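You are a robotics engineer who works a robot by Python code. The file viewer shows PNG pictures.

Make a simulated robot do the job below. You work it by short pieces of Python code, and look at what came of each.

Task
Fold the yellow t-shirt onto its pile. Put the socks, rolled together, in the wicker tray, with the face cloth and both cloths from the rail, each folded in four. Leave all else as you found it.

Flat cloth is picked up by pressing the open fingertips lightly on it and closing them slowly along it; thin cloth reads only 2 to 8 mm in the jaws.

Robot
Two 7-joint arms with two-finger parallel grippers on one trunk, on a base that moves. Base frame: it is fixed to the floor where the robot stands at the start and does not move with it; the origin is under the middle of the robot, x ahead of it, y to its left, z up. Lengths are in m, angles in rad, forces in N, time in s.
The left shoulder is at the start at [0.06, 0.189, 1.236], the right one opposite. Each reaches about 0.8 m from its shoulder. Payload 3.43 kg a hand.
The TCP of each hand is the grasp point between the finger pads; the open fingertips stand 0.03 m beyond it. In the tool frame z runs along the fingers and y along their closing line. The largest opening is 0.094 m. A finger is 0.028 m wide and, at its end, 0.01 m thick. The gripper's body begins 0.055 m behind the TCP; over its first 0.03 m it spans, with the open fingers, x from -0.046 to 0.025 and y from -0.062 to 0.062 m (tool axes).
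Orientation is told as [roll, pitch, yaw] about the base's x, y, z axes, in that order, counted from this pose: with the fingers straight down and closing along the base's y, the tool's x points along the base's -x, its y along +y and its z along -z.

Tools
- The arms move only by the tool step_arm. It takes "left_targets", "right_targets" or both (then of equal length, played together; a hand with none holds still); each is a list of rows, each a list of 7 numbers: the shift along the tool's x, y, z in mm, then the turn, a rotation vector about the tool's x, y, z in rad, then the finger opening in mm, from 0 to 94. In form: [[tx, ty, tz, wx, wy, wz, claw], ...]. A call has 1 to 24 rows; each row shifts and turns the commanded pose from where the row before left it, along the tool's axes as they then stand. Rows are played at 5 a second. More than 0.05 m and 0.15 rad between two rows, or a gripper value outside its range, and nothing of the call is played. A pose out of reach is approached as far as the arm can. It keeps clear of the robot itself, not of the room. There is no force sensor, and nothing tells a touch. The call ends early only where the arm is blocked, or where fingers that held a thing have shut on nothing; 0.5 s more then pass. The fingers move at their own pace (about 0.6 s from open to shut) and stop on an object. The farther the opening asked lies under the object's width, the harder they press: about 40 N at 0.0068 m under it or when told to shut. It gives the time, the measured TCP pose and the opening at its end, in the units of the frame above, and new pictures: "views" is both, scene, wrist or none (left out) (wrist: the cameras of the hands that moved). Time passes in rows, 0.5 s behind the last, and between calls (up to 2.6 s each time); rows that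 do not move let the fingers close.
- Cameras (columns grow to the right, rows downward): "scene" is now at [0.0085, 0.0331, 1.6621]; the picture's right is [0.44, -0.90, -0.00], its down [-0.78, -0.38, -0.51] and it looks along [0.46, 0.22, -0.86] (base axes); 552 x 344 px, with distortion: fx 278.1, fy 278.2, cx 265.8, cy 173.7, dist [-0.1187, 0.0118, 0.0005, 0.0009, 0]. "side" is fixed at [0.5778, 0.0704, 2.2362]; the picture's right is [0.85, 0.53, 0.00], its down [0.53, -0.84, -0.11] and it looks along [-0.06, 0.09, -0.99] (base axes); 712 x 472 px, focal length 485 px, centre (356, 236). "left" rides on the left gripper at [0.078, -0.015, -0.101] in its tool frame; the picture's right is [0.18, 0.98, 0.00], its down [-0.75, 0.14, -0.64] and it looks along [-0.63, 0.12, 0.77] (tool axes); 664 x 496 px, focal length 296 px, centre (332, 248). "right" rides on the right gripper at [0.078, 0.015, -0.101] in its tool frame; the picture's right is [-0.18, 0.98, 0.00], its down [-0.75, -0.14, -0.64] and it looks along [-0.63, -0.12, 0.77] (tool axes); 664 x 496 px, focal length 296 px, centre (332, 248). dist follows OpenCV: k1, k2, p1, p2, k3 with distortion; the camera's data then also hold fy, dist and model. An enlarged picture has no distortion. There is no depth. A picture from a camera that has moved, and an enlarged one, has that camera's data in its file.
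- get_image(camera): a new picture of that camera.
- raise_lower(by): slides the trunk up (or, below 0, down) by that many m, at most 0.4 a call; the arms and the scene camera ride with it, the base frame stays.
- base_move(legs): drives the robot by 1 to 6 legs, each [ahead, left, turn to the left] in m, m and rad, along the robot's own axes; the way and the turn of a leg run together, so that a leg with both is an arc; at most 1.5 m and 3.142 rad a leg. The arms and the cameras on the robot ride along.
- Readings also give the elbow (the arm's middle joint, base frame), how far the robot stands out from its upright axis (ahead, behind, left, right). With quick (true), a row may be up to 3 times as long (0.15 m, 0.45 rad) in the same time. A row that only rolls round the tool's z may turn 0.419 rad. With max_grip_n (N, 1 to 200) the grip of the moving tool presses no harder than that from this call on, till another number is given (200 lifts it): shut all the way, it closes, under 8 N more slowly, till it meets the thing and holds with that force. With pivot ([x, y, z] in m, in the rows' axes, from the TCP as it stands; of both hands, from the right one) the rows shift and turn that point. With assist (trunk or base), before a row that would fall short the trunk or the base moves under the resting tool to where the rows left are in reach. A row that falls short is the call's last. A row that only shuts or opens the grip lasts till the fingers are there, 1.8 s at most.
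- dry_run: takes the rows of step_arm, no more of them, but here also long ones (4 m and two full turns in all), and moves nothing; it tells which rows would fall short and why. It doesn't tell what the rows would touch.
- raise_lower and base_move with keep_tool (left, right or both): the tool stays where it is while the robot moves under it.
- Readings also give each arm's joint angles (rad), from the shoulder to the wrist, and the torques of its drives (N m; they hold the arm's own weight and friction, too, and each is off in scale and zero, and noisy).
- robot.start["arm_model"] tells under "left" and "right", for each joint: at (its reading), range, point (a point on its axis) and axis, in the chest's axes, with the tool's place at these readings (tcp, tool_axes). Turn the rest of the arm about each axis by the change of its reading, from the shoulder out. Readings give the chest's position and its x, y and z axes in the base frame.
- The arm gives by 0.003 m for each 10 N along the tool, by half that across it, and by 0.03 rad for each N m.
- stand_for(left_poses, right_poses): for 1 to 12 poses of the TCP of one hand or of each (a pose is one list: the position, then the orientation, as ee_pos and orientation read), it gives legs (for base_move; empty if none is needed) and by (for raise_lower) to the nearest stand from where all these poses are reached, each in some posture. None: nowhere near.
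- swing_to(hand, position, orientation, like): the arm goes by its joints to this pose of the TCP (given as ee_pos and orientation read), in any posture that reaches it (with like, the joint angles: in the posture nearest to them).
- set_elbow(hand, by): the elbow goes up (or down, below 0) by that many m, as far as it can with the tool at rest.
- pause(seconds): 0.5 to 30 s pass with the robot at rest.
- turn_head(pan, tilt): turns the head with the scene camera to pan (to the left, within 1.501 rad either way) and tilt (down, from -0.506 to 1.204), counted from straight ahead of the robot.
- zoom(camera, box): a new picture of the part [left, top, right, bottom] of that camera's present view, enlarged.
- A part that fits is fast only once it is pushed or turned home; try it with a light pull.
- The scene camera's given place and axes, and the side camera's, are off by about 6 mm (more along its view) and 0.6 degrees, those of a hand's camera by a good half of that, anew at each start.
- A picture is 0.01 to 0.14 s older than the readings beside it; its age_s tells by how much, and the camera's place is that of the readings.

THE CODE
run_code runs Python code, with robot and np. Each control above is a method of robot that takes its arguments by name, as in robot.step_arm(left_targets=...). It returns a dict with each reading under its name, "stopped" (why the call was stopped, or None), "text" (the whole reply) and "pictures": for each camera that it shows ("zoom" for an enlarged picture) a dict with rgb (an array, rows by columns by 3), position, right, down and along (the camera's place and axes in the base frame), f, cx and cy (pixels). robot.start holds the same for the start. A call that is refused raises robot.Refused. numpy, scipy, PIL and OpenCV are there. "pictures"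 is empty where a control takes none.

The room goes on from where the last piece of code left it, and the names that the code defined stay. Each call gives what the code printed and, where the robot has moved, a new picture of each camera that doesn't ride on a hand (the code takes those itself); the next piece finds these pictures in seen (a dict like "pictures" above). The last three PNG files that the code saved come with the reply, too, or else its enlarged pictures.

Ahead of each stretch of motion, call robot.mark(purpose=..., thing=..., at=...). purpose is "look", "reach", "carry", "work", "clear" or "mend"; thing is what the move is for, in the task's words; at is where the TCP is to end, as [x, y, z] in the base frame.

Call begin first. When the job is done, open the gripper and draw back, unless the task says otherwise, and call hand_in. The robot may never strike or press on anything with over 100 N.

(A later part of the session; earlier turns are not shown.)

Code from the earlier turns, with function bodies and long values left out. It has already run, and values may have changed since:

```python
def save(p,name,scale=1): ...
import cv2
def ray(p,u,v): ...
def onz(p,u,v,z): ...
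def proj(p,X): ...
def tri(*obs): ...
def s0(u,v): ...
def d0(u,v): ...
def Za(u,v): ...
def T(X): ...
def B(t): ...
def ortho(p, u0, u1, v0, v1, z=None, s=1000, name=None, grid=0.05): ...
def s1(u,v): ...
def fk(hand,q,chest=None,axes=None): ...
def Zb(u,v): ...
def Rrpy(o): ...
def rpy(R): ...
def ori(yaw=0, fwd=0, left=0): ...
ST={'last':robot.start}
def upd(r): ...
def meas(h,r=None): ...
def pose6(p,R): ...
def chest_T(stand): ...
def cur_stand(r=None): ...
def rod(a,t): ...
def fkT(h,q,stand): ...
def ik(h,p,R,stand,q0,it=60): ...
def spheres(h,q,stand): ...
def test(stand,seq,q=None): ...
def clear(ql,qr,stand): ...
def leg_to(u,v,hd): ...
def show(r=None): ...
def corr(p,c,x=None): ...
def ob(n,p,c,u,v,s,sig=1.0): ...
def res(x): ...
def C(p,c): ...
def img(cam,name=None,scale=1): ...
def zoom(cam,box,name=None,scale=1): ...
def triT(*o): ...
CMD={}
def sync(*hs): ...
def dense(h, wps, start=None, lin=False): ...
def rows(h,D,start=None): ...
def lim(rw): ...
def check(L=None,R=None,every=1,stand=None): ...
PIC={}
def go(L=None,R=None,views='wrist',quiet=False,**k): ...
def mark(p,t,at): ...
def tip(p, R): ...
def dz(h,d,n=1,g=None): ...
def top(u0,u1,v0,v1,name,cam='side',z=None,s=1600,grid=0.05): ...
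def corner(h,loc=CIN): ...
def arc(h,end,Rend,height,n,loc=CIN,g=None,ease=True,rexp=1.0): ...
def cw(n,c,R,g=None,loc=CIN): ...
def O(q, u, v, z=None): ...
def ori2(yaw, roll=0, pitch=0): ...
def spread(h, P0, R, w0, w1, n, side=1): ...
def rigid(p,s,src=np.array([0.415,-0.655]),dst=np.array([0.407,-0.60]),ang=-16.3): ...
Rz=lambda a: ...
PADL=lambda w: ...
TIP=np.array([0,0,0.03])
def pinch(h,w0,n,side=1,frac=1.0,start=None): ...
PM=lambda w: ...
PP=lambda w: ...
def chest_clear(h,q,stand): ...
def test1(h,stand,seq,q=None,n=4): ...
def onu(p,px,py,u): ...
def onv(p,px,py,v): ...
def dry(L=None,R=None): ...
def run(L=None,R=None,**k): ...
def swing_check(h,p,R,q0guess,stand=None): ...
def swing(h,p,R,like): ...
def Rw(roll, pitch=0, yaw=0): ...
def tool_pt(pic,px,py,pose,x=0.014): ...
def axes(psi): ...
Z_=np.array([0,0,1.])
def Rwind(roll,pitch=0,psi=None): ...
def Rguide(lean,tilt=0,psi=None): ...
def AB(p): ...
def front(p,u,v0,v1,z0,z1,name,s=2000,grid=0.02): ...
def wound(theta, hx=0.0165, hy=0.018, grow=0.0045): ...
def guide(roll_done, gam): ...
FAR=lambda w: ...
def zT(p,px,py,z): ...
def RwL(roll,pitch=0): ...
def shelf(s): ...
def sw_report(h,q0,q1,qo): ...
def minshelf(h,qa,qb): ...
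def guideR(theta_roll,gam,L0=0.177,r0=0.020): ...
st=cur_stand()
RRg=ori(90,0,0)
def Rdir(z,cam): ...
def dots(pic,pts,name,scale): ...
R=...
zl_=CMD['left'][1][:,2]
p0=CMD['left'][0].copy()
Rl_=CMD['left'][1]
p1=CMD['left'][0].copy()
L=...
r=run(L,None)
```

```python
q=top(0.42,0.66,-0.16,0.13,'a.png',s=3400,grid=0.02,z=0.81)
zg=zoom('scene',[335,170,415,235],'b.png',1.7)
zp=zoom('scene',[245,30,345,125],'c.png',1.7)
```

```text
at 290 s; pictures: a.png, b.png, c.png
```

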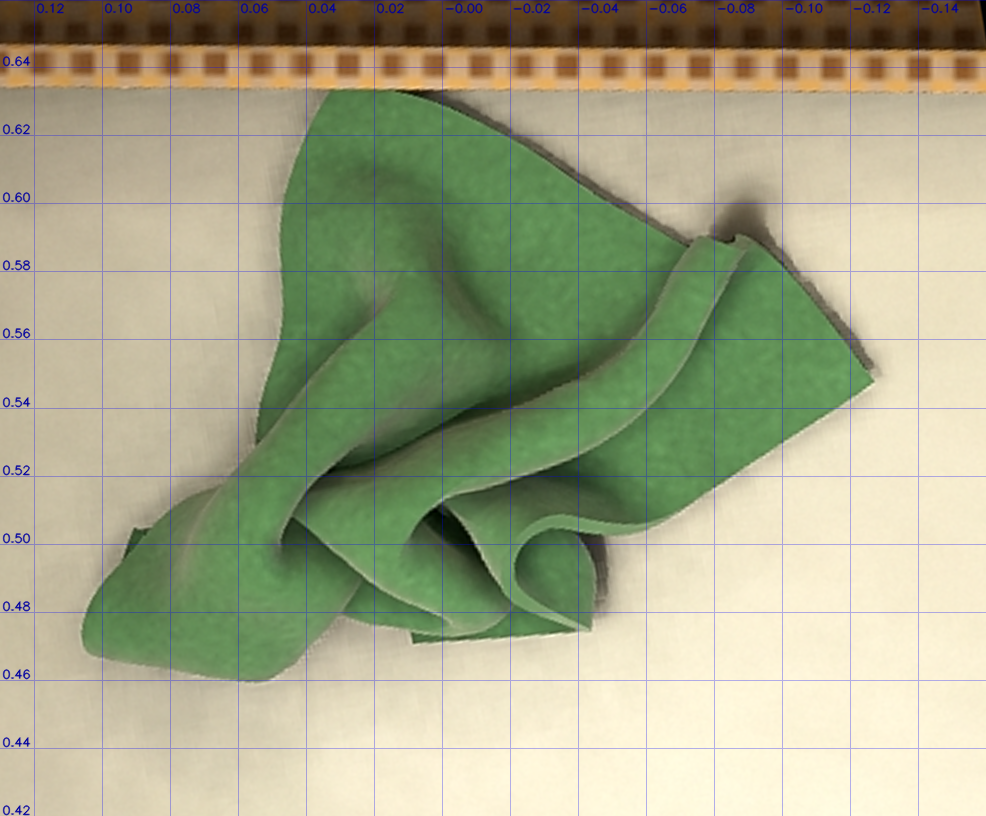

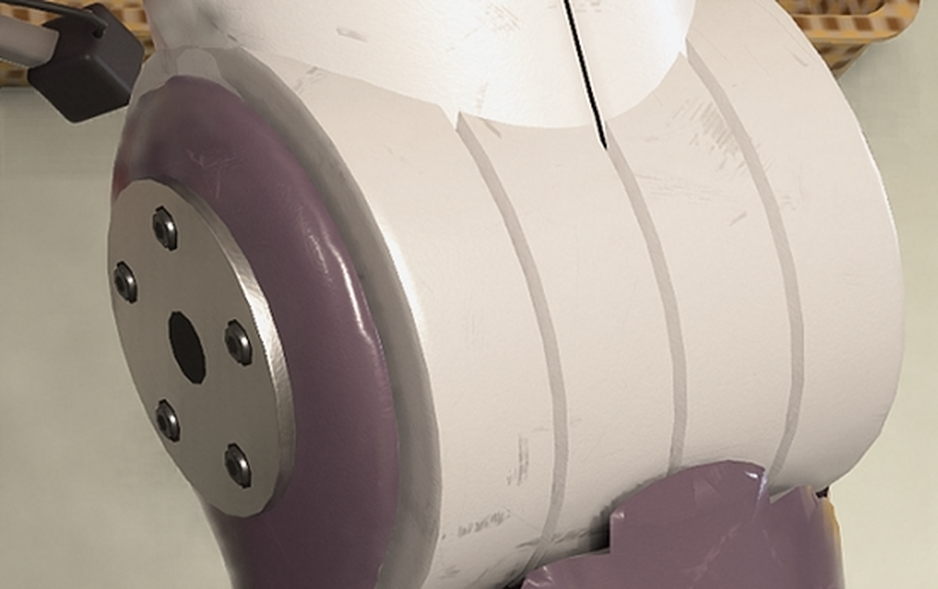

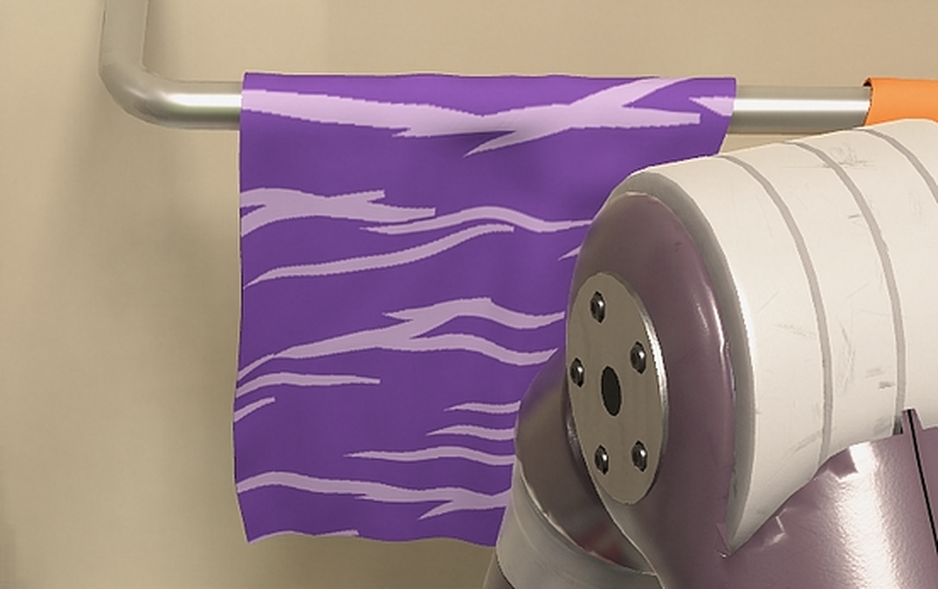

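```python
Rpl=ori(90,45,0); pPl=np.array([0.785,0.088,0.856])
mark('carry','socks',pPl)
R=dense('right',[(6,[0.585,0.19,0.94],ori(90,24,2),0),(5,[0.715,0.10,0.915],ori(90,44,0),0),(5,pPl,Rpl,0)])
ok=dry(None,R); q=np.array(ST['last']['right_joint angles'])
def hem(s): return (np.hypot(np.clip(0.695-s[:,0],0,9),np.clip(1.055-s[:,2],0,9))-s[:,3]).min()
m=9
for d in R:
    q,e=ik('right',d[0],d[1],st,q); m=min(m,hem(spheres('right',q,st)))
print('hem',m)
if ok and m>0.005:
    r=go(None,R)
    save(PIC['right'],'a.png',1.4); zs=zoom('scene',[300,110,390,190],'c.png',1.7); top(0.62,0.88,-0.02,0.23,'b.png',s=3000,z=0.82,grid=0.02)
```

```text
right 16 (37.1, 0.07); every row is in reach
model: err 0.0002 {'arms': (0.111, 0), 'rail': (0.17, 13), 'wall': (0.053, 15), 'frame': (0.925, 15)} [ 0.24  0.89  0.87  1.31 -1.83 -1.38 -2.9 ] [ 0.21  1.25  0.72  0.52 -0.87 -0.18 -0.85]
hem 0.02369486540862413
right at [0.786  0.0869 0.857 ] err mm [ 1.  -1.1  1. ] rot [ 0.004  0.001 -0.003] grip 0.0131 q [0.208, 1.218, 0.749, 0.51, -0.908, -0.18, -0.81] tau [-0.43, -16.19, -8.93, -4.05, 0.09, -0.63, 0.05]
t 293.7 chest z 1.2335
at 294 s; pictures: scene, side, a.png, c.png, b.png
```

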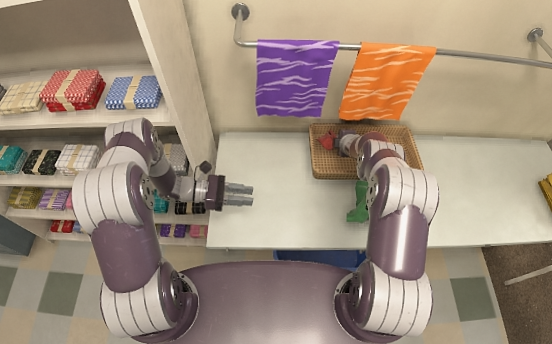

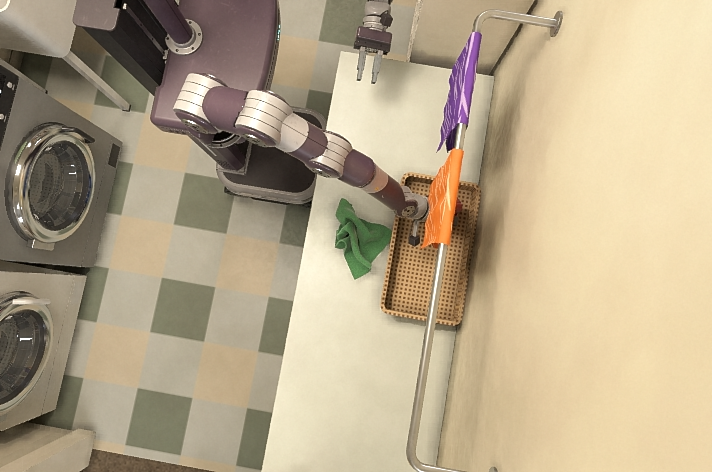

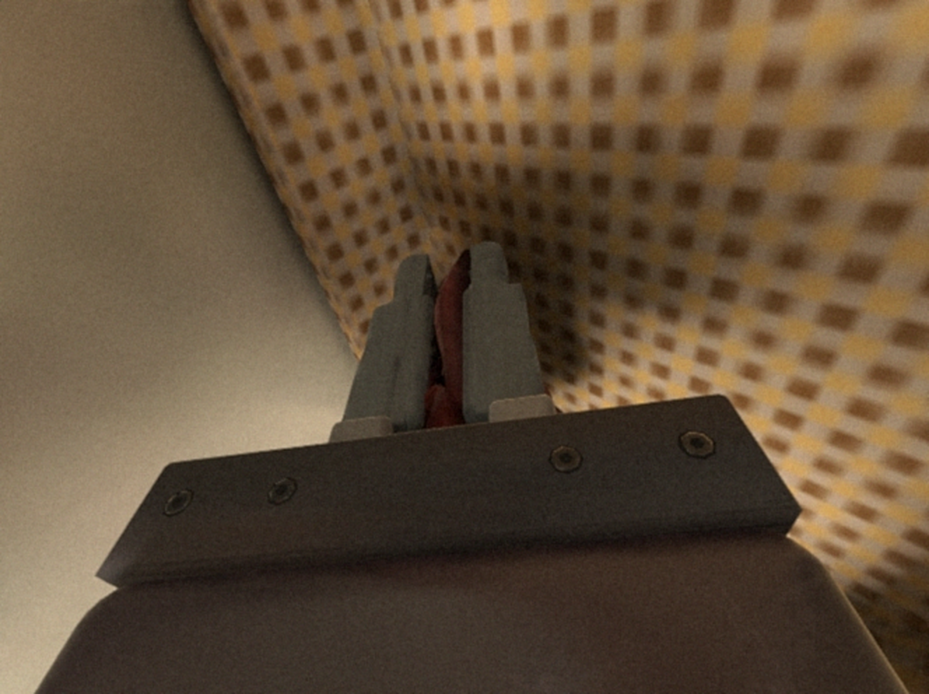

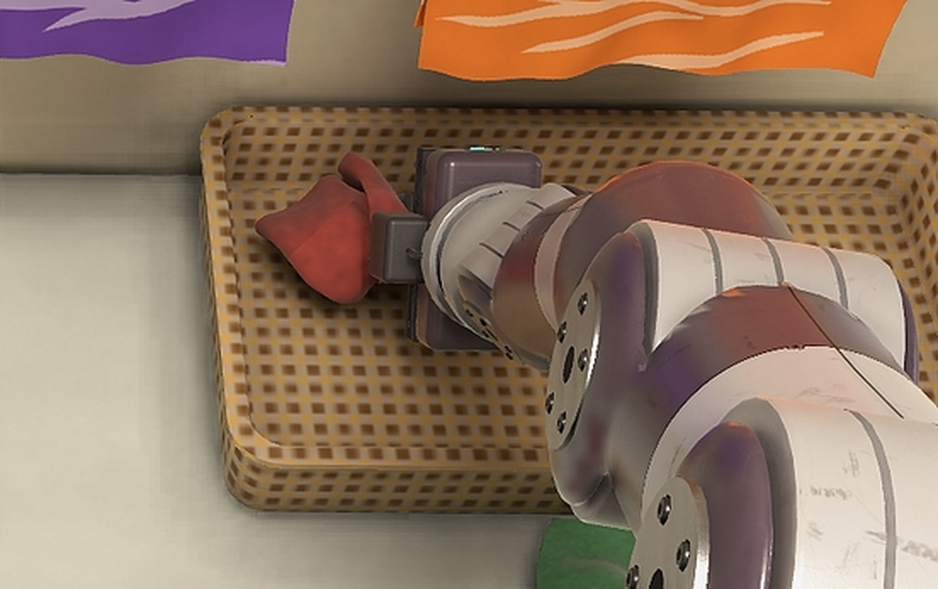

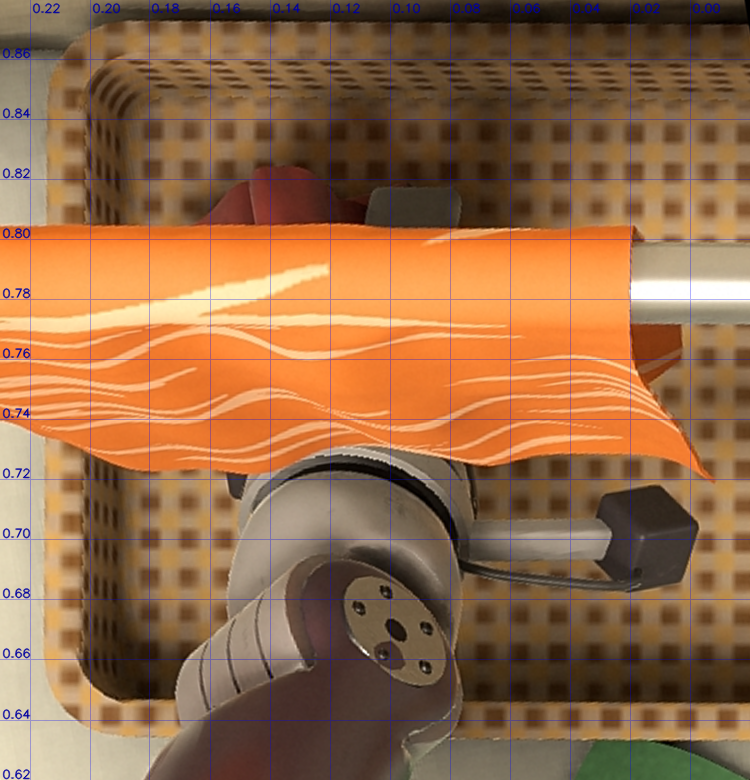

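```python
def period(raw,s,axis):
    g=raw.astype(float).mean(2); g=g-cv2.GaussianBlur(g,(0,0),s*0.012); p=g.mean(axis); p=p*np.hanning(len(p))
    F=np.abs(np.fft.rfft(p,16384)); f=np.fft.rfftfreq(16384); k=(f>1/(0.02*s))&(f<1/(0.010*s)); return 1/f[k][F[k].argmax()]/s
zt=top(0.65,0.85,-0.19,0.0,'b.png',s=3000,z=0.806,grid=0)
raw=ortho(zt,0.655,0.75,-0.18,-0.02,z=0.806,s=3000); ps=period(raw,3000,0); print('side',ps,period(raw,3000,1))
for z in (0.80,0.805,0.81,0.815):
    raw=ortho(PIC['right'],0.72,0.84,0.0,0.07,z=z,s=3000,name='a.png',grid=0); print(z,period(raw,3000,0),period(raw,3000,1))
```

```text
side 0.012497330282227307 0.012468797564687975
0.8 0.013320325203252032 0.013352893235533823
0.805 0.012790007806401249 0.0127601246105919
0.81 0.012217747949291573 0.012217747949291573
0.815 0.01161985815602837 0.011644633972992181
at 295 s; pictures: b.png, a.png
```

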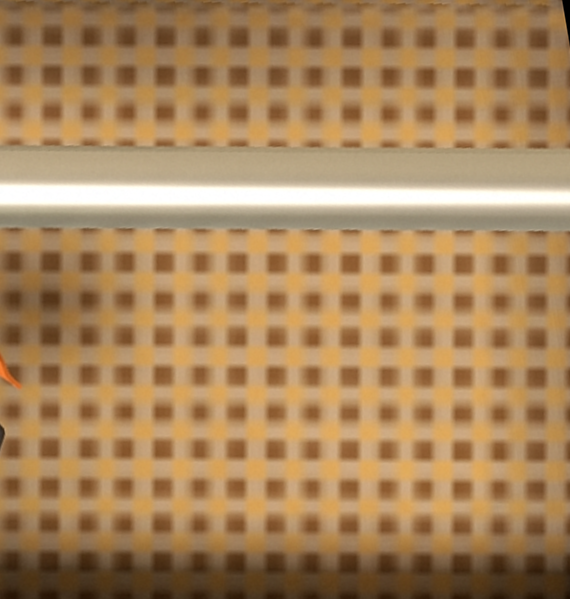

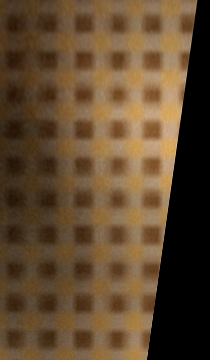

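```python
NEAR=lambda w: np.array([0,w/2000+0.010,0.03])
print(Rpl[:,1])
c0=np.array([0.795,0.089,0.8445])+Rpl@NEAR(13); print(c0)
mark('carry','socks',[0.795,0.089,0.8445])
R=dense('right',[cw(3,c0,Rpl,0,NEAR(13))],lin=True); r=run(None,R)
mark('clear','socks',[0.76,0.04,0.89])
R=[]
for i,w in enumerate((22,32,42,52,58)):
    R.append((c0+[-0.0065*(i+1),0,0]-Rpl@NEAR(w),Rpl,float(w)))
p=R[-1][0]
R+=dense('right',[(3,p+[-0.006,-0.036,0.002],Rpl,58),(3,p+[-0.03,-0.055,0.045],ori(90,44,-3),58)],start=(p,Rpl))
R=[(a,b,g if i<5 else 58.) for i,(a,b,g) in enumerate(R)]
r=run(None,R)
save(PIC['right'],'a.png',1.2); zs=zoom('scene',[300,115,370,180],'c.png',1.7)
```

```text
[-0.7071  0.     -0.7071]
[0.8045 0.089  0.8116]
right 3 (5.1, 0.0); every row is in reach
model: err 0.0 {'arms': (0.258, 0), 'rail': (0.176, 0), 'wall': (0.043, 2), 'frame': (0.925, 0)} [ 0.24  0.88  0.87  1.32 -1.83 -1.38 -2.9 ] [ 0.2   1.34  0.62  0.51 -0.94 -0.17 -0.77]
right at [0.7956 0.0883 0.8432] err mm [ 0.6 -0.7 -1.3] rot [ 0.005  0.005 -0.004] grip 0.0131 q [0.201, 1.342, 0.595, 0.531, -0.944, -0.169, -0.766] tau [0.03, -16.88, -8.6, -4.62, 0.15, -0.66, -0.03]
t 296.2 chest z 1.2337
right 11 (23.3, 0.018); every row is in reach
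model: err 0.0002 {'arms': (0.258, 0), 'rail': (0.168, 10), 'wall': (0.046, 0), 'frame': (0.876, 10)} [ 0.24  0.88  0.87  1.32 -1.83 -1.38 -2.9 ] [ 0.32  0.91  0.96  0.65 -0.92 -0.21 -0.91]
right at [0.7484 0.0334 0.9047] err mm [-0.  -0.6 -0.7] rot [ 0.     0.001 -0.   ] grip 0.0581 q [0.318, 0.909, 0.953, 0.654, -0.916, -0.213, -0.909] tau [-0.58, -14.92, -9.17, -3.99, 0.08, -0.55, 0.03]
t 299.4 chest z 1.2339
at 299 s; pictures: scene, side, a.png, c.png
```

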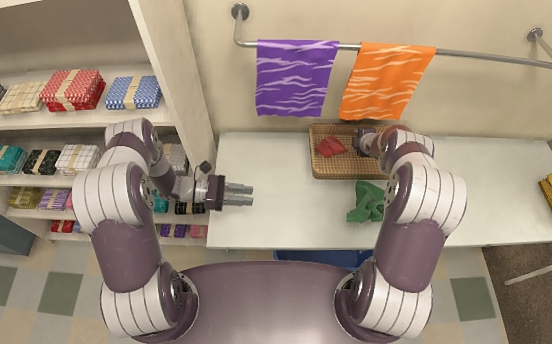

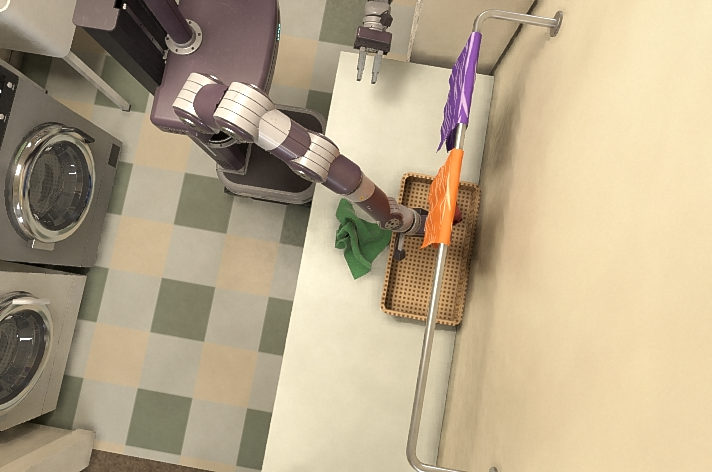

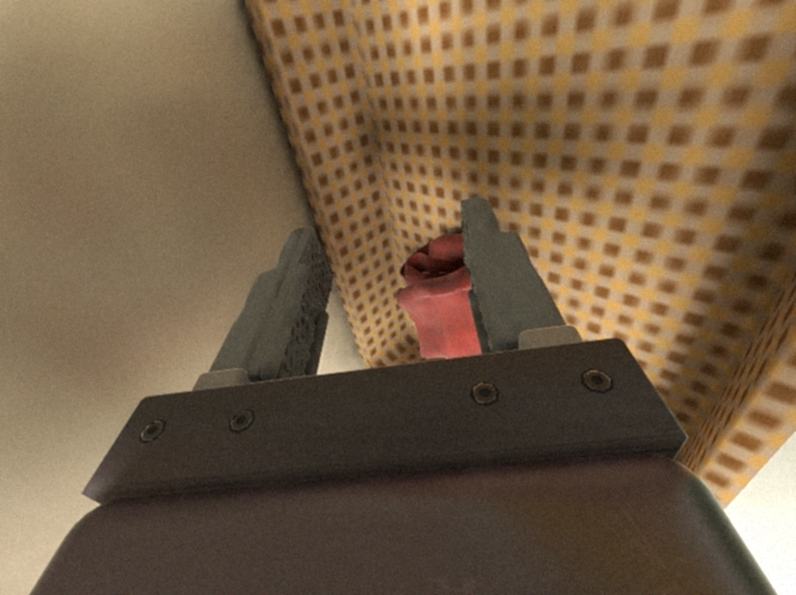

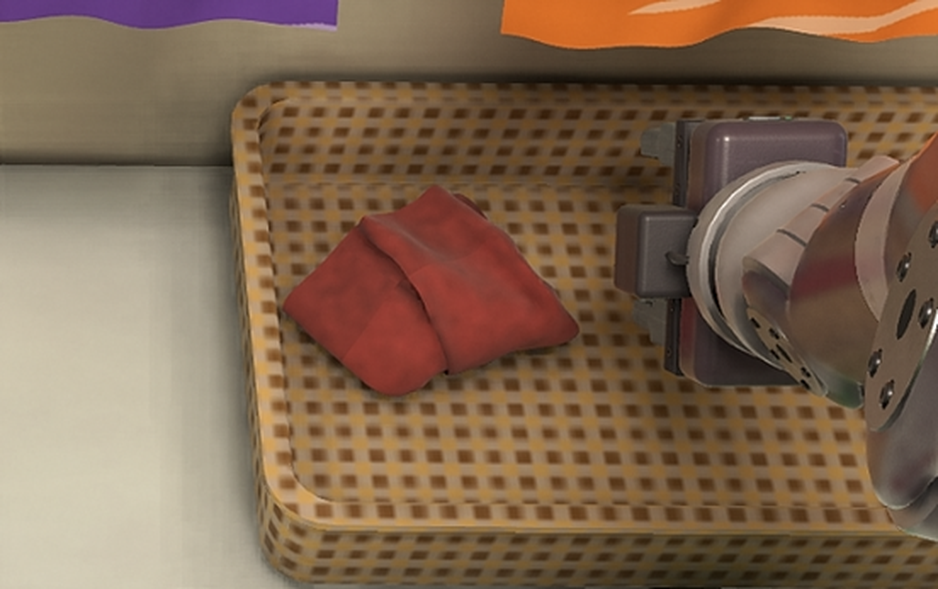

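```python
ortho(zs,0.68,0.87,0.03,0.22,z=0.835,s=4000,name='a.png',grid=0.02)
zr=zoom('right',[300,170,440,310],'b.png',1.4)
img('left','c.png',1.2)
```

```text
at 299 s; pictures: a.png, b.png, c.png
```

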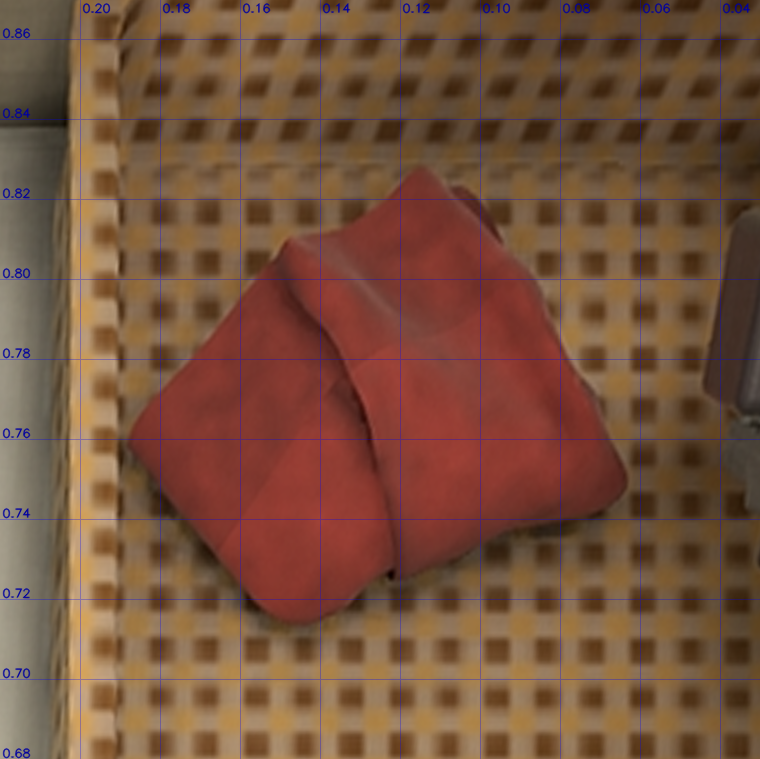

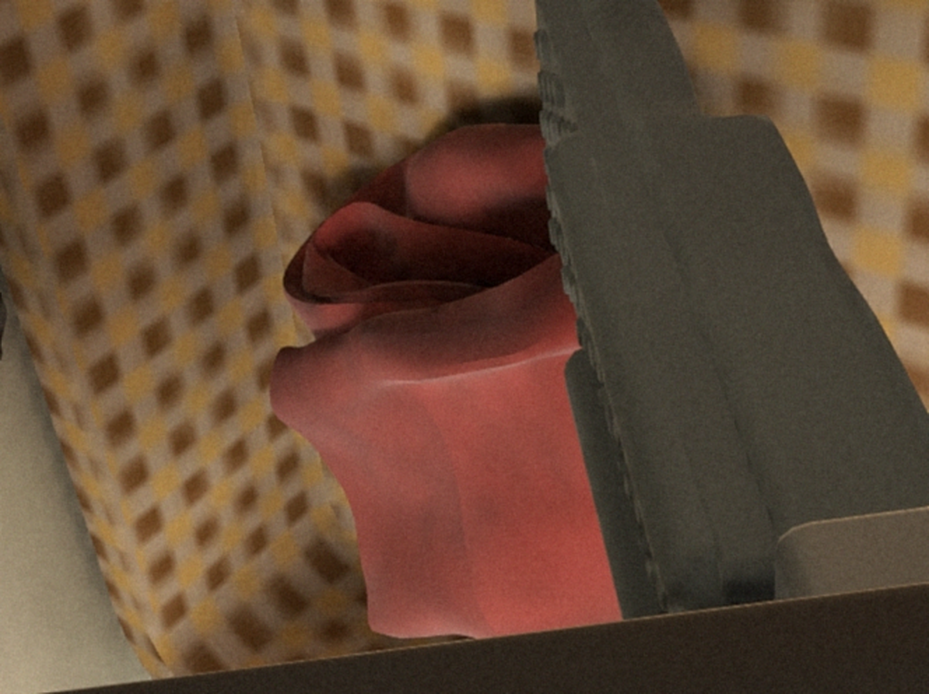

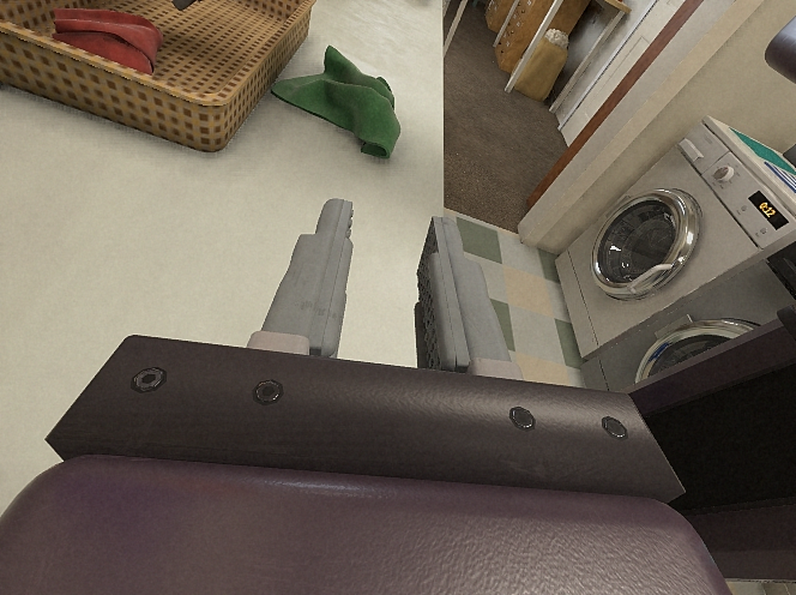

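```python
zs=zoom('scene',[225,20,375,135],'a.png',1.8)
zt=zoom('side',[415,10,505,170],'b.png',1.5)
print(zs['rgb'].shape,zt['rgb'].shape)
```

```text
(347, 552, 3) (472, 712, 3)
at 299 s; pictures: a.png, b.png
```

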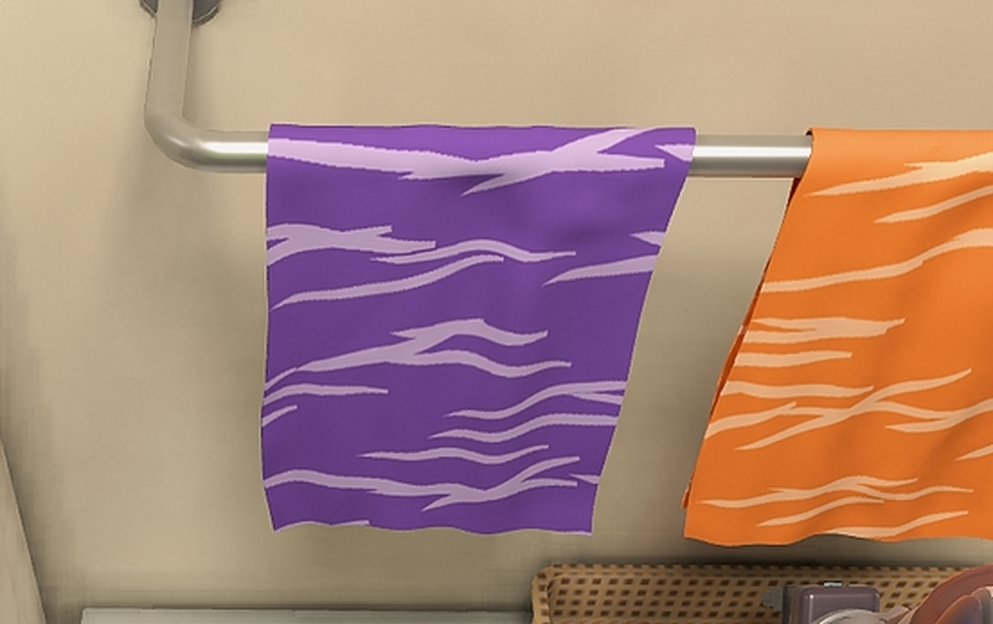

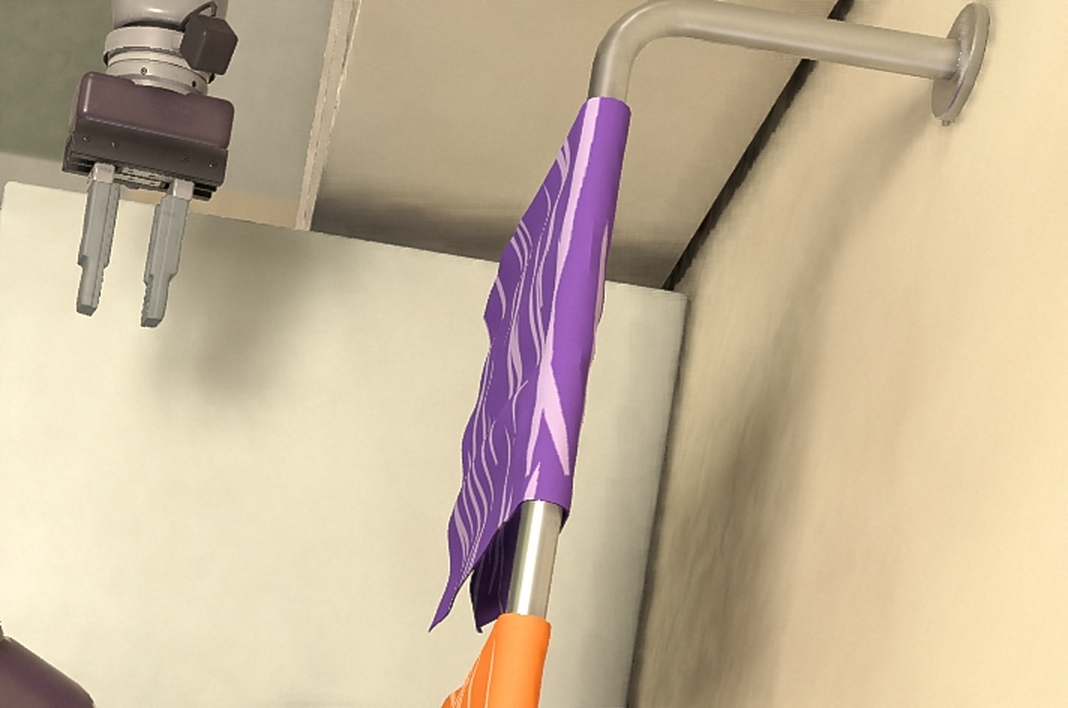

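```python
f=lambda a,b: triT((zs,a[0]/1.8,a[1]/1.8),(zt,b[0]/1.5,b[1]/1.5))
print('front hem right',f((591,536),(430,631)))
print('front hem left',f((274,530),(484,317)))
print('rail axis at purple left',f((268,152),(608,102)))
print('rail axis at purple right',f((692,155),(541,505)))
print('rail axis at orange left',f((805,156),(527,619)))
for v in (0.205,0.21,0.215): print('back hem right',onv(zt,481/1.5,632/1.5,v).round(4))
print('rail dia',np.linalg.norm(onz(zt,516/1.5,560/1.5,1.295)-onz(zt,555/1.5,565/1.5,1.295)))
print('orange hem left',onu(zs,685/1.8,538/1.8,0.70).round(4),'back',onu(zs,683/1.8,506/1.8,0.725).round(4))
```

```text
front hem right (array([0.6975, 0.2102, 1.0662]), [0.0005, 0.0005])
front hem left (array([0.7009, 0.3969, 1.0652]), [0.0014, 0.0014])
rail axis at purple left (array([0.7134, 0.3965, 1.2979]), [0.0006, 0.0006])
rail axis at purple right (array([0.7107, 0.2029, 1.2989]), [0.0002, 0.0002])
rail axis at orange left (array([0.7125, 0.1506, 1.2974]), [0.0005, 0.0005])
back hem right [0.7214 0.205  1.0942]
back hem right [0.7236 0.21   1.0783]
back hem right [0.7258 0.215  1.0625]
rail dia 0.017600822461010423
orange hem left [0.7    0.154  1.0629] back [0.725  0.1521 1.0641]
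at 299 s; pictures: none, as the robot has not moved
```

```python
st=cur_stand()
RLr=ori(-90,15,0); RRr=ori(90,15,0)
for dzz in (0.16,0.2):
    s2=(st[0],st[1],st[2],st[3]+dzz)
    ql,e1=ik('left',np.array([0.70,0.372,1.365]),RLr,s2,[-0.3,0.3,0.3,1.3,0,0.8,-1.3]); qr,e2=ik('right',np.array([0.70,0.227,1.365]),RRr,s2,[-0.1,0.3,0.3,1.3,0,0.8,-1.5])
    print(dzz,ql.round(2),round(e1,4),qr.round(2),round(e2,4),clear(ql,qr,s2))
print(CMD['left'][1].round(2))
L=dense('left',[(7,[0.51,0.43,1.00],Rdir([0.42,-0.62,-0.66],[0.85,0.0,0.55]),45),(7,[0.54,0.42,1.06],Rdir([0.68,-0.26,-0.68],[0.6,0.75,0.3]),45),(6,[0.55,0.40,1.13],ori(-90,38,-8),45)])
R=dense('right',[(6,[0.61,0.08,0.95],ori(90,44,-3),50),(7,[0.56,0.15,1.04],ori(90,40,0),45),(7,[0.55,0.20,1.13],ori(90,35,2),45)])
ok=dry(L,R)
ql=np.array(ST['last']['left_joint angles']); qr=np.array(ST['last']['right_joint angles'])
for a,b in list(zip(L,R)):
    ql,e=ik('left',a[0],a[1],st,ql); qr,e2=ik('right',b[0],b[1],st,qr)
    print(ql.round(2),round(shelf(spheres('left',ql,st)),3),round(chest_clear('left',ql,st),3),'|',qr.round(2),round(hem(spheres('right',qr,st)),3),round(chest_clear('right',qr,st),3))
```

```text
0.16 [-0.38  0.88 -0.35  1.41 -0.11  0.93 -1.15] 0.0158 [-0.09  0.59  0.07  1.29 -0.03  0.93 -1.46] 0.0001 {'arms': 0.064, 'rail': 0.022, 'wall': 0.113, 'frame': 1.064}
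0.2 [-0.38  0.83 -0.09  1.23 -0.12  0.93 -1.14] 0.0002 [-0.09  0.52  0.32  1.2  -0.03  0.85 -1.46] 0.0 {'arms': 0.059, 'rail': 0.027, 'wall': 0.112, 'frame': 1.064}
[[ 0.17 -0.98  0.  ]
 [-0.2  -0.04 -0.98]
 [ 0.96  0.17 -0.21]]
left 20 (13.6, 0.161); right 20 (31.1, 0.013); every row is in reach
model: err 0.0002 {'arms': (0.123, 19), 'rail': (0.145, 19), 'wall': (0.119, 0), 'frame': (0.883, 0)} [-0.49  0.1   0.43  2.11  0.8  -0.23 -1.94] [-0.04 -0.23  0.81  1.97 -0.25 -0.02 -1.27]
[ 0.24  0.81  0.89  1.4  -1.73 -1.32 -2.83] 0.049 0.133 | [ 0.32  0.75  1.18  0.62 -0.82 -0.23 -1.01] 0.034 0.155
[ 0.23  0.73  0.92  1.49 -1.62 -1.25 -2.78] 0.049 0.127 | [ 0.33  0.58  1.38  0.62 -0.75 -0.26 -1.09] 0.032 0.149
[ 0.2   0.65  0.94  1.59 -1.49 -1.18 -2.72] 0.049 0.124 | [ 0.33  0.43  1.53  0.64 -0.69 -0.28 -1.15] 0.04 0.146
[ 0.17  0.56  0.94  1.68 -1.36 -1.12 -2.65] 0.049 0.122 | [ 0.33  0.29  1.63  0.72 -0.62 -0.3  -1.22] 0.052 0.143
[ 0.12  0.48  0.94  1.76 -1.23 -1.04 -2.56] 0.049 0.122 | [ 0.32  0.2   1.62  0.88 -0.51 -0.35 -1.33] 0.065 0.154
[ 0.05  0.41  0.92  1.83 -1.1  -0.95 -2.47] 0.049 0.125 | [ 0.31  0.11  1.63  0.99 -0.45 -0.38 -1.39] 0.075 0.161
[-0.01  0.34  0.88  1.9  -0.98 -0.84 -2.35] 0.049 0.128 | [ 0.29  0.03  1.63  1.08 -0.43 -0.38 -1.39] 0.083 0.168
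[-0.05  0.31  0.9   1.93 -0.86 -0.85 -2.3 ] 0.046 0.116 | [ 0.27 -0.05  1.63  1.17 -0.42 -0.37 -1.39] 0.09 0.173
[-0.09  0.27  0.9   1.96 -0.73 -0.84 -2.25] 0.045 0.106 | [ 0.25 -0.14  1.63  1.25 -0.4  -0.34 -1.38] 0.098 0.167
[-0.14  0.23  0.89  1.98 -0.6  -0.83 -2.19] 0.044 0.098 | [ 0.22 -0.23  1.62  1.32 -0.39 -0.31 -1.36] 0.105 0.161
[-0.19  0.2   0.88  2.   -0.47 -0.8  -2.12] 0.046 0.092 | [ 0.19 -0.28  1.58  1.41 -0.37 -0.29 -1.35] 0.11 0.158
[-0.25  0.17  0.87  2.02 -0.33 -0.76 -2.07] 0.049 0.088 | [ 0.16 -0.28  1.47  1.52 -0.32 -0.29 -1.38] 0.11 0.158
[-0.31  0.14  0.84  2.04 -0.18 -0.71 -2.02] 0.054 0.087 | [ 0.13 -0.28  1.38  1.61 -0.29 -0.27 -1.38] 0.11 0.159
[-0.36  0.11  0.82  2.04 -0.01 -0.65 -2.  ] 0.06 0.088 | [ 0.1  -0.28  1.3   1.68 -0.26 -0.25 -1.39] 0.11 0.162
[-0.39  0.09  0.78  2.05  0.06 -0.58 -1.92] 0.064 0.096 | [ 0.07 -0.28  1.22  1.74 -0.24 -0.22 -1.39] 0.112 0.164
[-0.41  0.07  0.74  2.05  0.15 -0.5  -1.85] 0.069 0.105 | [ 0.05 -0.28  1.15  1.79 -0.22 -0.18 -1.38] 0.114 0.168
[-0.43  0.06  0.7   2.05  0.25 -0.43 -1.81] 0.076 0.117 | [ 0.02 -0.28  1.08  1.84 -0.21 -0.14 -1.37] 0.116 0.173
[-0.45  0.05  0.64  2.05  0.39 -0.35 -1.8 ] 0.083 0.129 | [ 0.   -0.28  1.01  1.87 -0.21 -0.09 -1.35] 0.117 0.179
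[-0.47  0.06  0.56  2.07  0.57 -0.29 -1.84] 0.092 0.139 | [-0.02 -0.27  0.94  1.91 -0.23 -0.05 -1.31] 0.118 0.181
[-0.49  0.1   0.43  2.11  0.8  -0.23 -1.94] 0.102 0.142 | [-0.04 -0.23  0.81  1.97 -0.25 -0.02 -1.27] 0.118 0.18
at 299 s; pictures: scene, side
```

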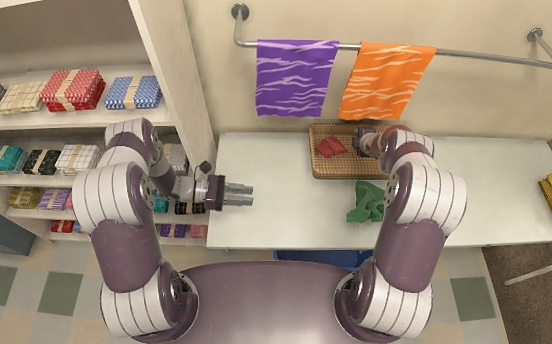

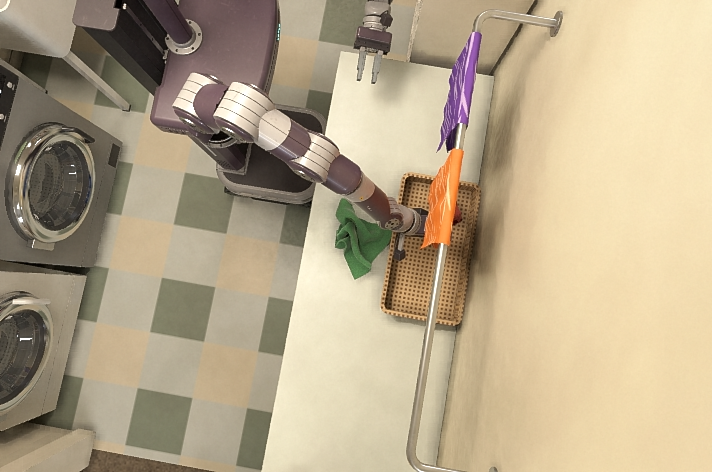

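```python
L=dense('left',[(7,[0.51,0.43,1.00],Rdir([0.42,-0.62,-0.66],[0.85,0.0,0.55]),45),(8,[0.54,0.42,1.06],Rdir([0.66,-0.27,-0.70],[0.6,0.75,0.3]),45),(6,[0.56,0.39,1.15],Rdir([0.40,-0.18,-0.90],[0.1,1,0]),45)])
R=dense('right',[(6,[0.61,0.08,0.95],ori(90,44,-3),50),(7,[0.57,0.15,1.04],ori(90,40,-3),45),(8,[0.56,0.21,1.15],ori(90,25,1),45)])
mark('reach','purple cloth',[0.71,0.372,1.325])
r=run(L,R)
if r and not r['stopped']:
    r=upd(robot.raise_lower(by=0.20)); sync(); show()
    img('left','a.png',1.2); img('right','b.png',1.2)
```

```text
left 21 (19.3, 0.161); right 21 (31.8, 0.034); left hand would fall short: row 20, 21 (row 20: the arm can't take that pose from this posture; short by 0.007 m and 0.052 rad; another posture of the arm reaches the last pose; with assist the robot looks for a place from which the rows are in reach)
right hand would fall short: row 20, 21 (row 20: the arm can't take that pose from this posture; short by 0.014 m and 0.035 rad; another posture of the arm reaches the last pose; with assist the robot looks for a place from which the rows are in reach)
model: err 0.0286 {'arms': (0.108, 20), 'rail': (0.115, 20), 'wall': (0.12, 0), 'frame': (0.883, 0)} [-0.41  0.47 -0.26  2.25  0.04  0.22 -1.33] [-0.07  0.33 -0.09  2.4   1.48 -0.01 -2.97]
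NOT PLAYED
at 299 s; pictures: scene, side
```

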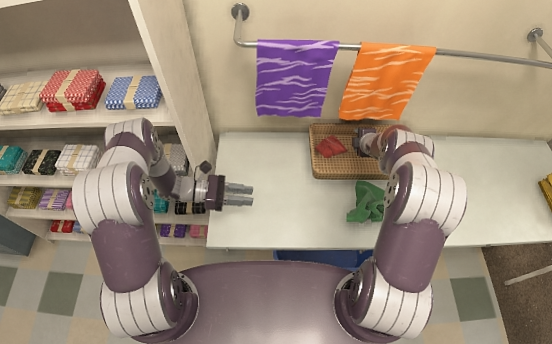

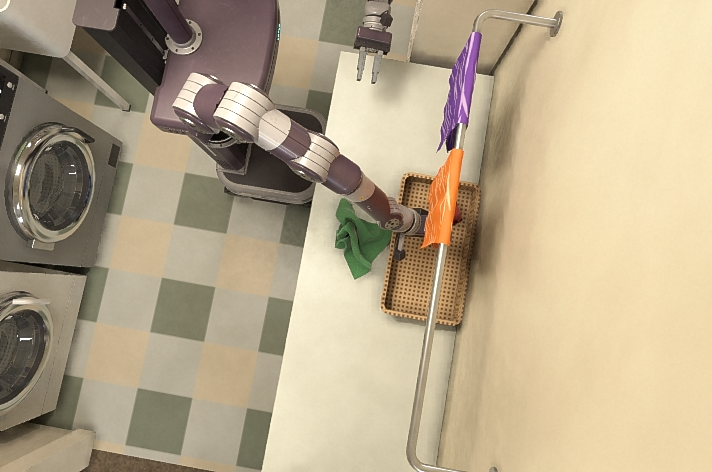

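```python
def shoulder(h,stand=None): return fkT(h,np.zeros(7),stand or cur_stand())[0][1]
def inplane(h,p,lean,cam,stand=None):
    d=np.array(p,float)-shoulder(h,stand); d[2]=0; d/=np.linalg.norm(d); a=np.radians(lean)
    return Rdir(d*np.sin(a)-Z_*np.cos(a),cam)
def seg_inplane(h,p0,p1,l0,l1,c0,c1,n,g,stand=None):
    out=[]
    for i in range(1,n+1):
        t=i/n; p=np.array(p0)+(np.array(p1)-np.array(p0))*t; a=np.radians(c0+(c1-c0)*t)
        out.append((p,inplane(h,p,l0+(l1-l0)*t,[np.cos(a),np.sin(a),0],stand),float(g)))
    return out
print(shoulder('left'),shoulder('right'))
pa=[0.54,0.42,1.05]; pb=[0.56,0.39,1.15]
L=dense('left',[(8,[0.51,0.43,1.00],Rdir([0.42,-0.62,-0.66],[0.85,0.0,0.55]),45),(7,pa,inplane('left',pa,45,[0.6,0.8,0]),45)])+seg_inplane('left',pa,pb,45,24,53,86,7,45)
pa=[0.57,0.15,1.03]; pb=[0.56,0.21,1.15]
R=dense('right',[(7,[0.61,0.08,0.95],ori(90,45,-6),50),(7,pa,inplane('right',pa,44,[0,-1,0]),45)])+seg_inplane('right',pa,pb,44,24,-90,-90,8,45)
mark('reach','purple cloth',[0.71,0.372,1.325])
r=run(L,R)
if r and not r['stopped']:
    r=upd(robot.raise_lower(by=0.20)); sync(); show()
    img('left','a.png',1.2); img('right','b.png',1.2)
```

```text
[0.1699 0.5591 1.2345] [0.1727 0.1814 1.2343]
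left 22 (15.2, 0.159); right 22 (27.1, 0.045); every row is in reach
model: err 0.0002 {'arms': (0.105, 21), 'rail': (0.112, 21), 'wall': (0.116, 0), 'frame': (0.882, 0)} [-0.42  0.14  0.38  1.87  0.    0.33 -1.26] [-0.07 -0.27  0.92  1.66 -0.    0.42 -1.5 ]
Traceback (most recent call last):
  File "code174", line 17, in <module>
    r=run(L,R)
  File "code87", line 11, in run
    if dry(L,R): return go(L,R,**k)
                        ~~^^^^^^^^^
  File "code18", line 45, in go
    r=upd(robot.step_arm(views=views,**kw,**k))
          ~~~~~~~~~~~~~~^^^^^^^^^^^^^^^^^^^^^^
Refused: row 9 steps farther than a row can; nothing moved
at 299 s; pictures: scene, side
```

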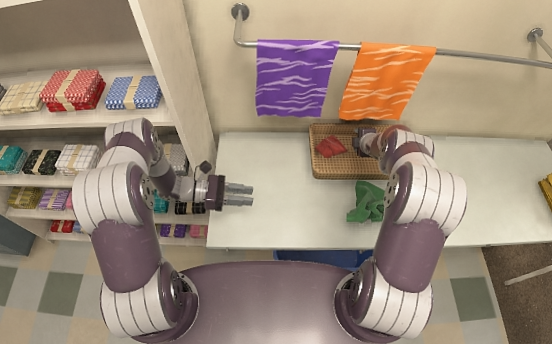

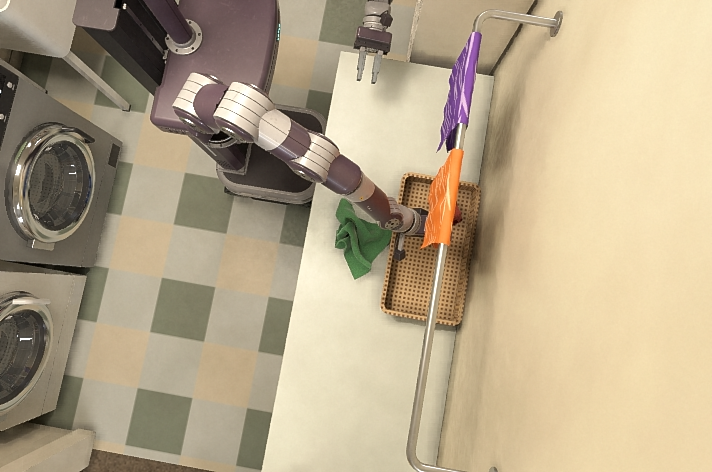

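```python
pa=[0.54,0.42,1.05]; pb=[0.56,0.39,1.15]
L=dense('left',[(7,[0.51,0.43,1.00],Rdir([0.42,-0.62,-0.66],[0.85,0.0,0.55]),45),(8,pa,inplane('left',pa,45,[0.6,0.8,0]),45)])+seg_inplane('left',pa,pb,45,24,53,86,7,45)
r=run(L,R)
if r and not r['stopped']:
    r=upd(robot.raise_lower(by=0.20)); sync(); show()
    img('left','a.png',1.2); img('right','b.png',1.2)
```

```text
left 22 (15.2, 0.161); right 22 (27.1, 0.045); every row is in reach
model: err 0.0002 {'arms': (0.105, 21), 'rail': (0.112, 21), 'wall': (0.116, 0), 'frame': (0.882, 0)} [-0.42  0.14  0.39  1.87  0.    0.33 -1.26] [-0.07 -0.27  0.92  1.66 -0.    0.42 -1.5 ]
Traceback (most recent call last):
  File "code175", line 3, in <module>
    r=run(L,R)
  File "code87", line 11, in run
    if dry(L,R): return go(L,R,**k)
                        ~~^^^^^^^^^
  File "code18", line 45, in go
    r=upd(robot.step_arm(views=views,**kw,**k))
          ~~~~~~~~~~~~~~^^^^^^^^^^^^^^^^^^^^^^
Refused: row 1 steps farther than a row can; nothing moved
at 299 s; pictures: scene, side
```

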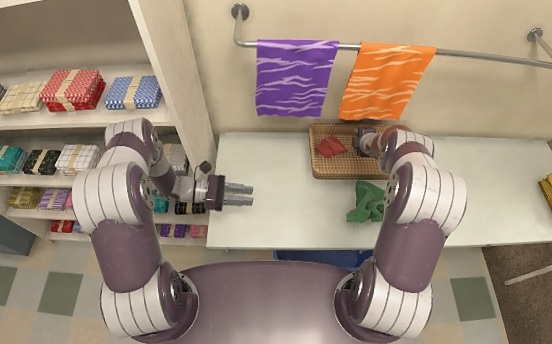

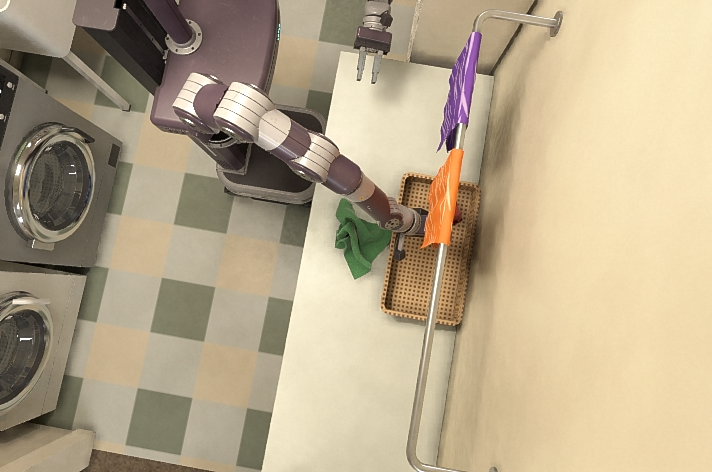

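```python
L=dense('left',[(8,[0.51,0.43,1.00],Rdir([0.42,-0.62,-0.66],[0.85,0.0,0.55]),45),(8,pa,inplane('left',pa,45,[0.6,0.8,0]),45)])+seg_inplane('left',pa,pb,45,24,53,86,6,45)
r=run(L,R)
if r and not r['stopped']:
    r=upd(robot.raise_lower(by=0.20)); sync(); show()
    img('left','a.png',1.2); img('right','b.png',1.2)
```

```text
left 22 (17.7, 0.141); right 22 (27.1, 0.045); every row is in reach
model: err 0.0002 {'arms': (0.105, 21), 'rail': (0.112, 21), 'wall': (0.116, 0), 'frame': (0.882, 0)} [-0.42  0.15  0.38  1.87  0.    0.33 -1.26] [-0.07 -0.27  0.92  1.66 -0.    0.42 -1.5 ]
left at [0.5594 0.3908 1.1502] err mm [-0.6  0.8  0.2] rot [-0.003  0.002  0.004] grip 0.0449 q [-0.417, 0.124, 0.403, 1.859, 0.003, 0.337, -1.258] tau [-0.01, -10.46, -8.41, -4.33, -0.04, -0.51, 0.03]
right at [0.561  0.2092 1.1497] err mm [ 1.  -0.8 -0.3] rot [ 0.007 -0.001  0.002] grip 0.0461 q [-0.059, -0.239, 0.864, 1.698, 0.023, 0.398, -1.534] tau [-0.58, -7.15, -8.29, -4.27, -0.05, -0.52, 0.0]
t 305.0 chest z 1.2338
t 307.8 stopped None stand [0.1125 0.3703 0.0074 1.4178]
left [0.5596 0.3911 1.3338] z [ 0.371 -0.163 -0.914] y [ 0.921 -0.06   0.384] grip 0.0449 q [-0.415, 0.126, 0.401, 1.862, 0.005, 0.335, -1.262] tau [-0.08, -10.74, -8.75, -4.6, 0.0, -0.4, -0.01]
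right [0.561  0.2083 1.3327] z [ 0.406  0.037 -0.913] y [-0.914  0.    -0.407] grip 0.0461 q [-0.056, -0.234, 0.859, 1.703, 0.026, 0.393, -1.538] tau [-0.39, -7.12, -8.73, -4.41, -0.08, -0.38, 0.04]
at 308 s; pictures: scene, side, a.png, b.png
```

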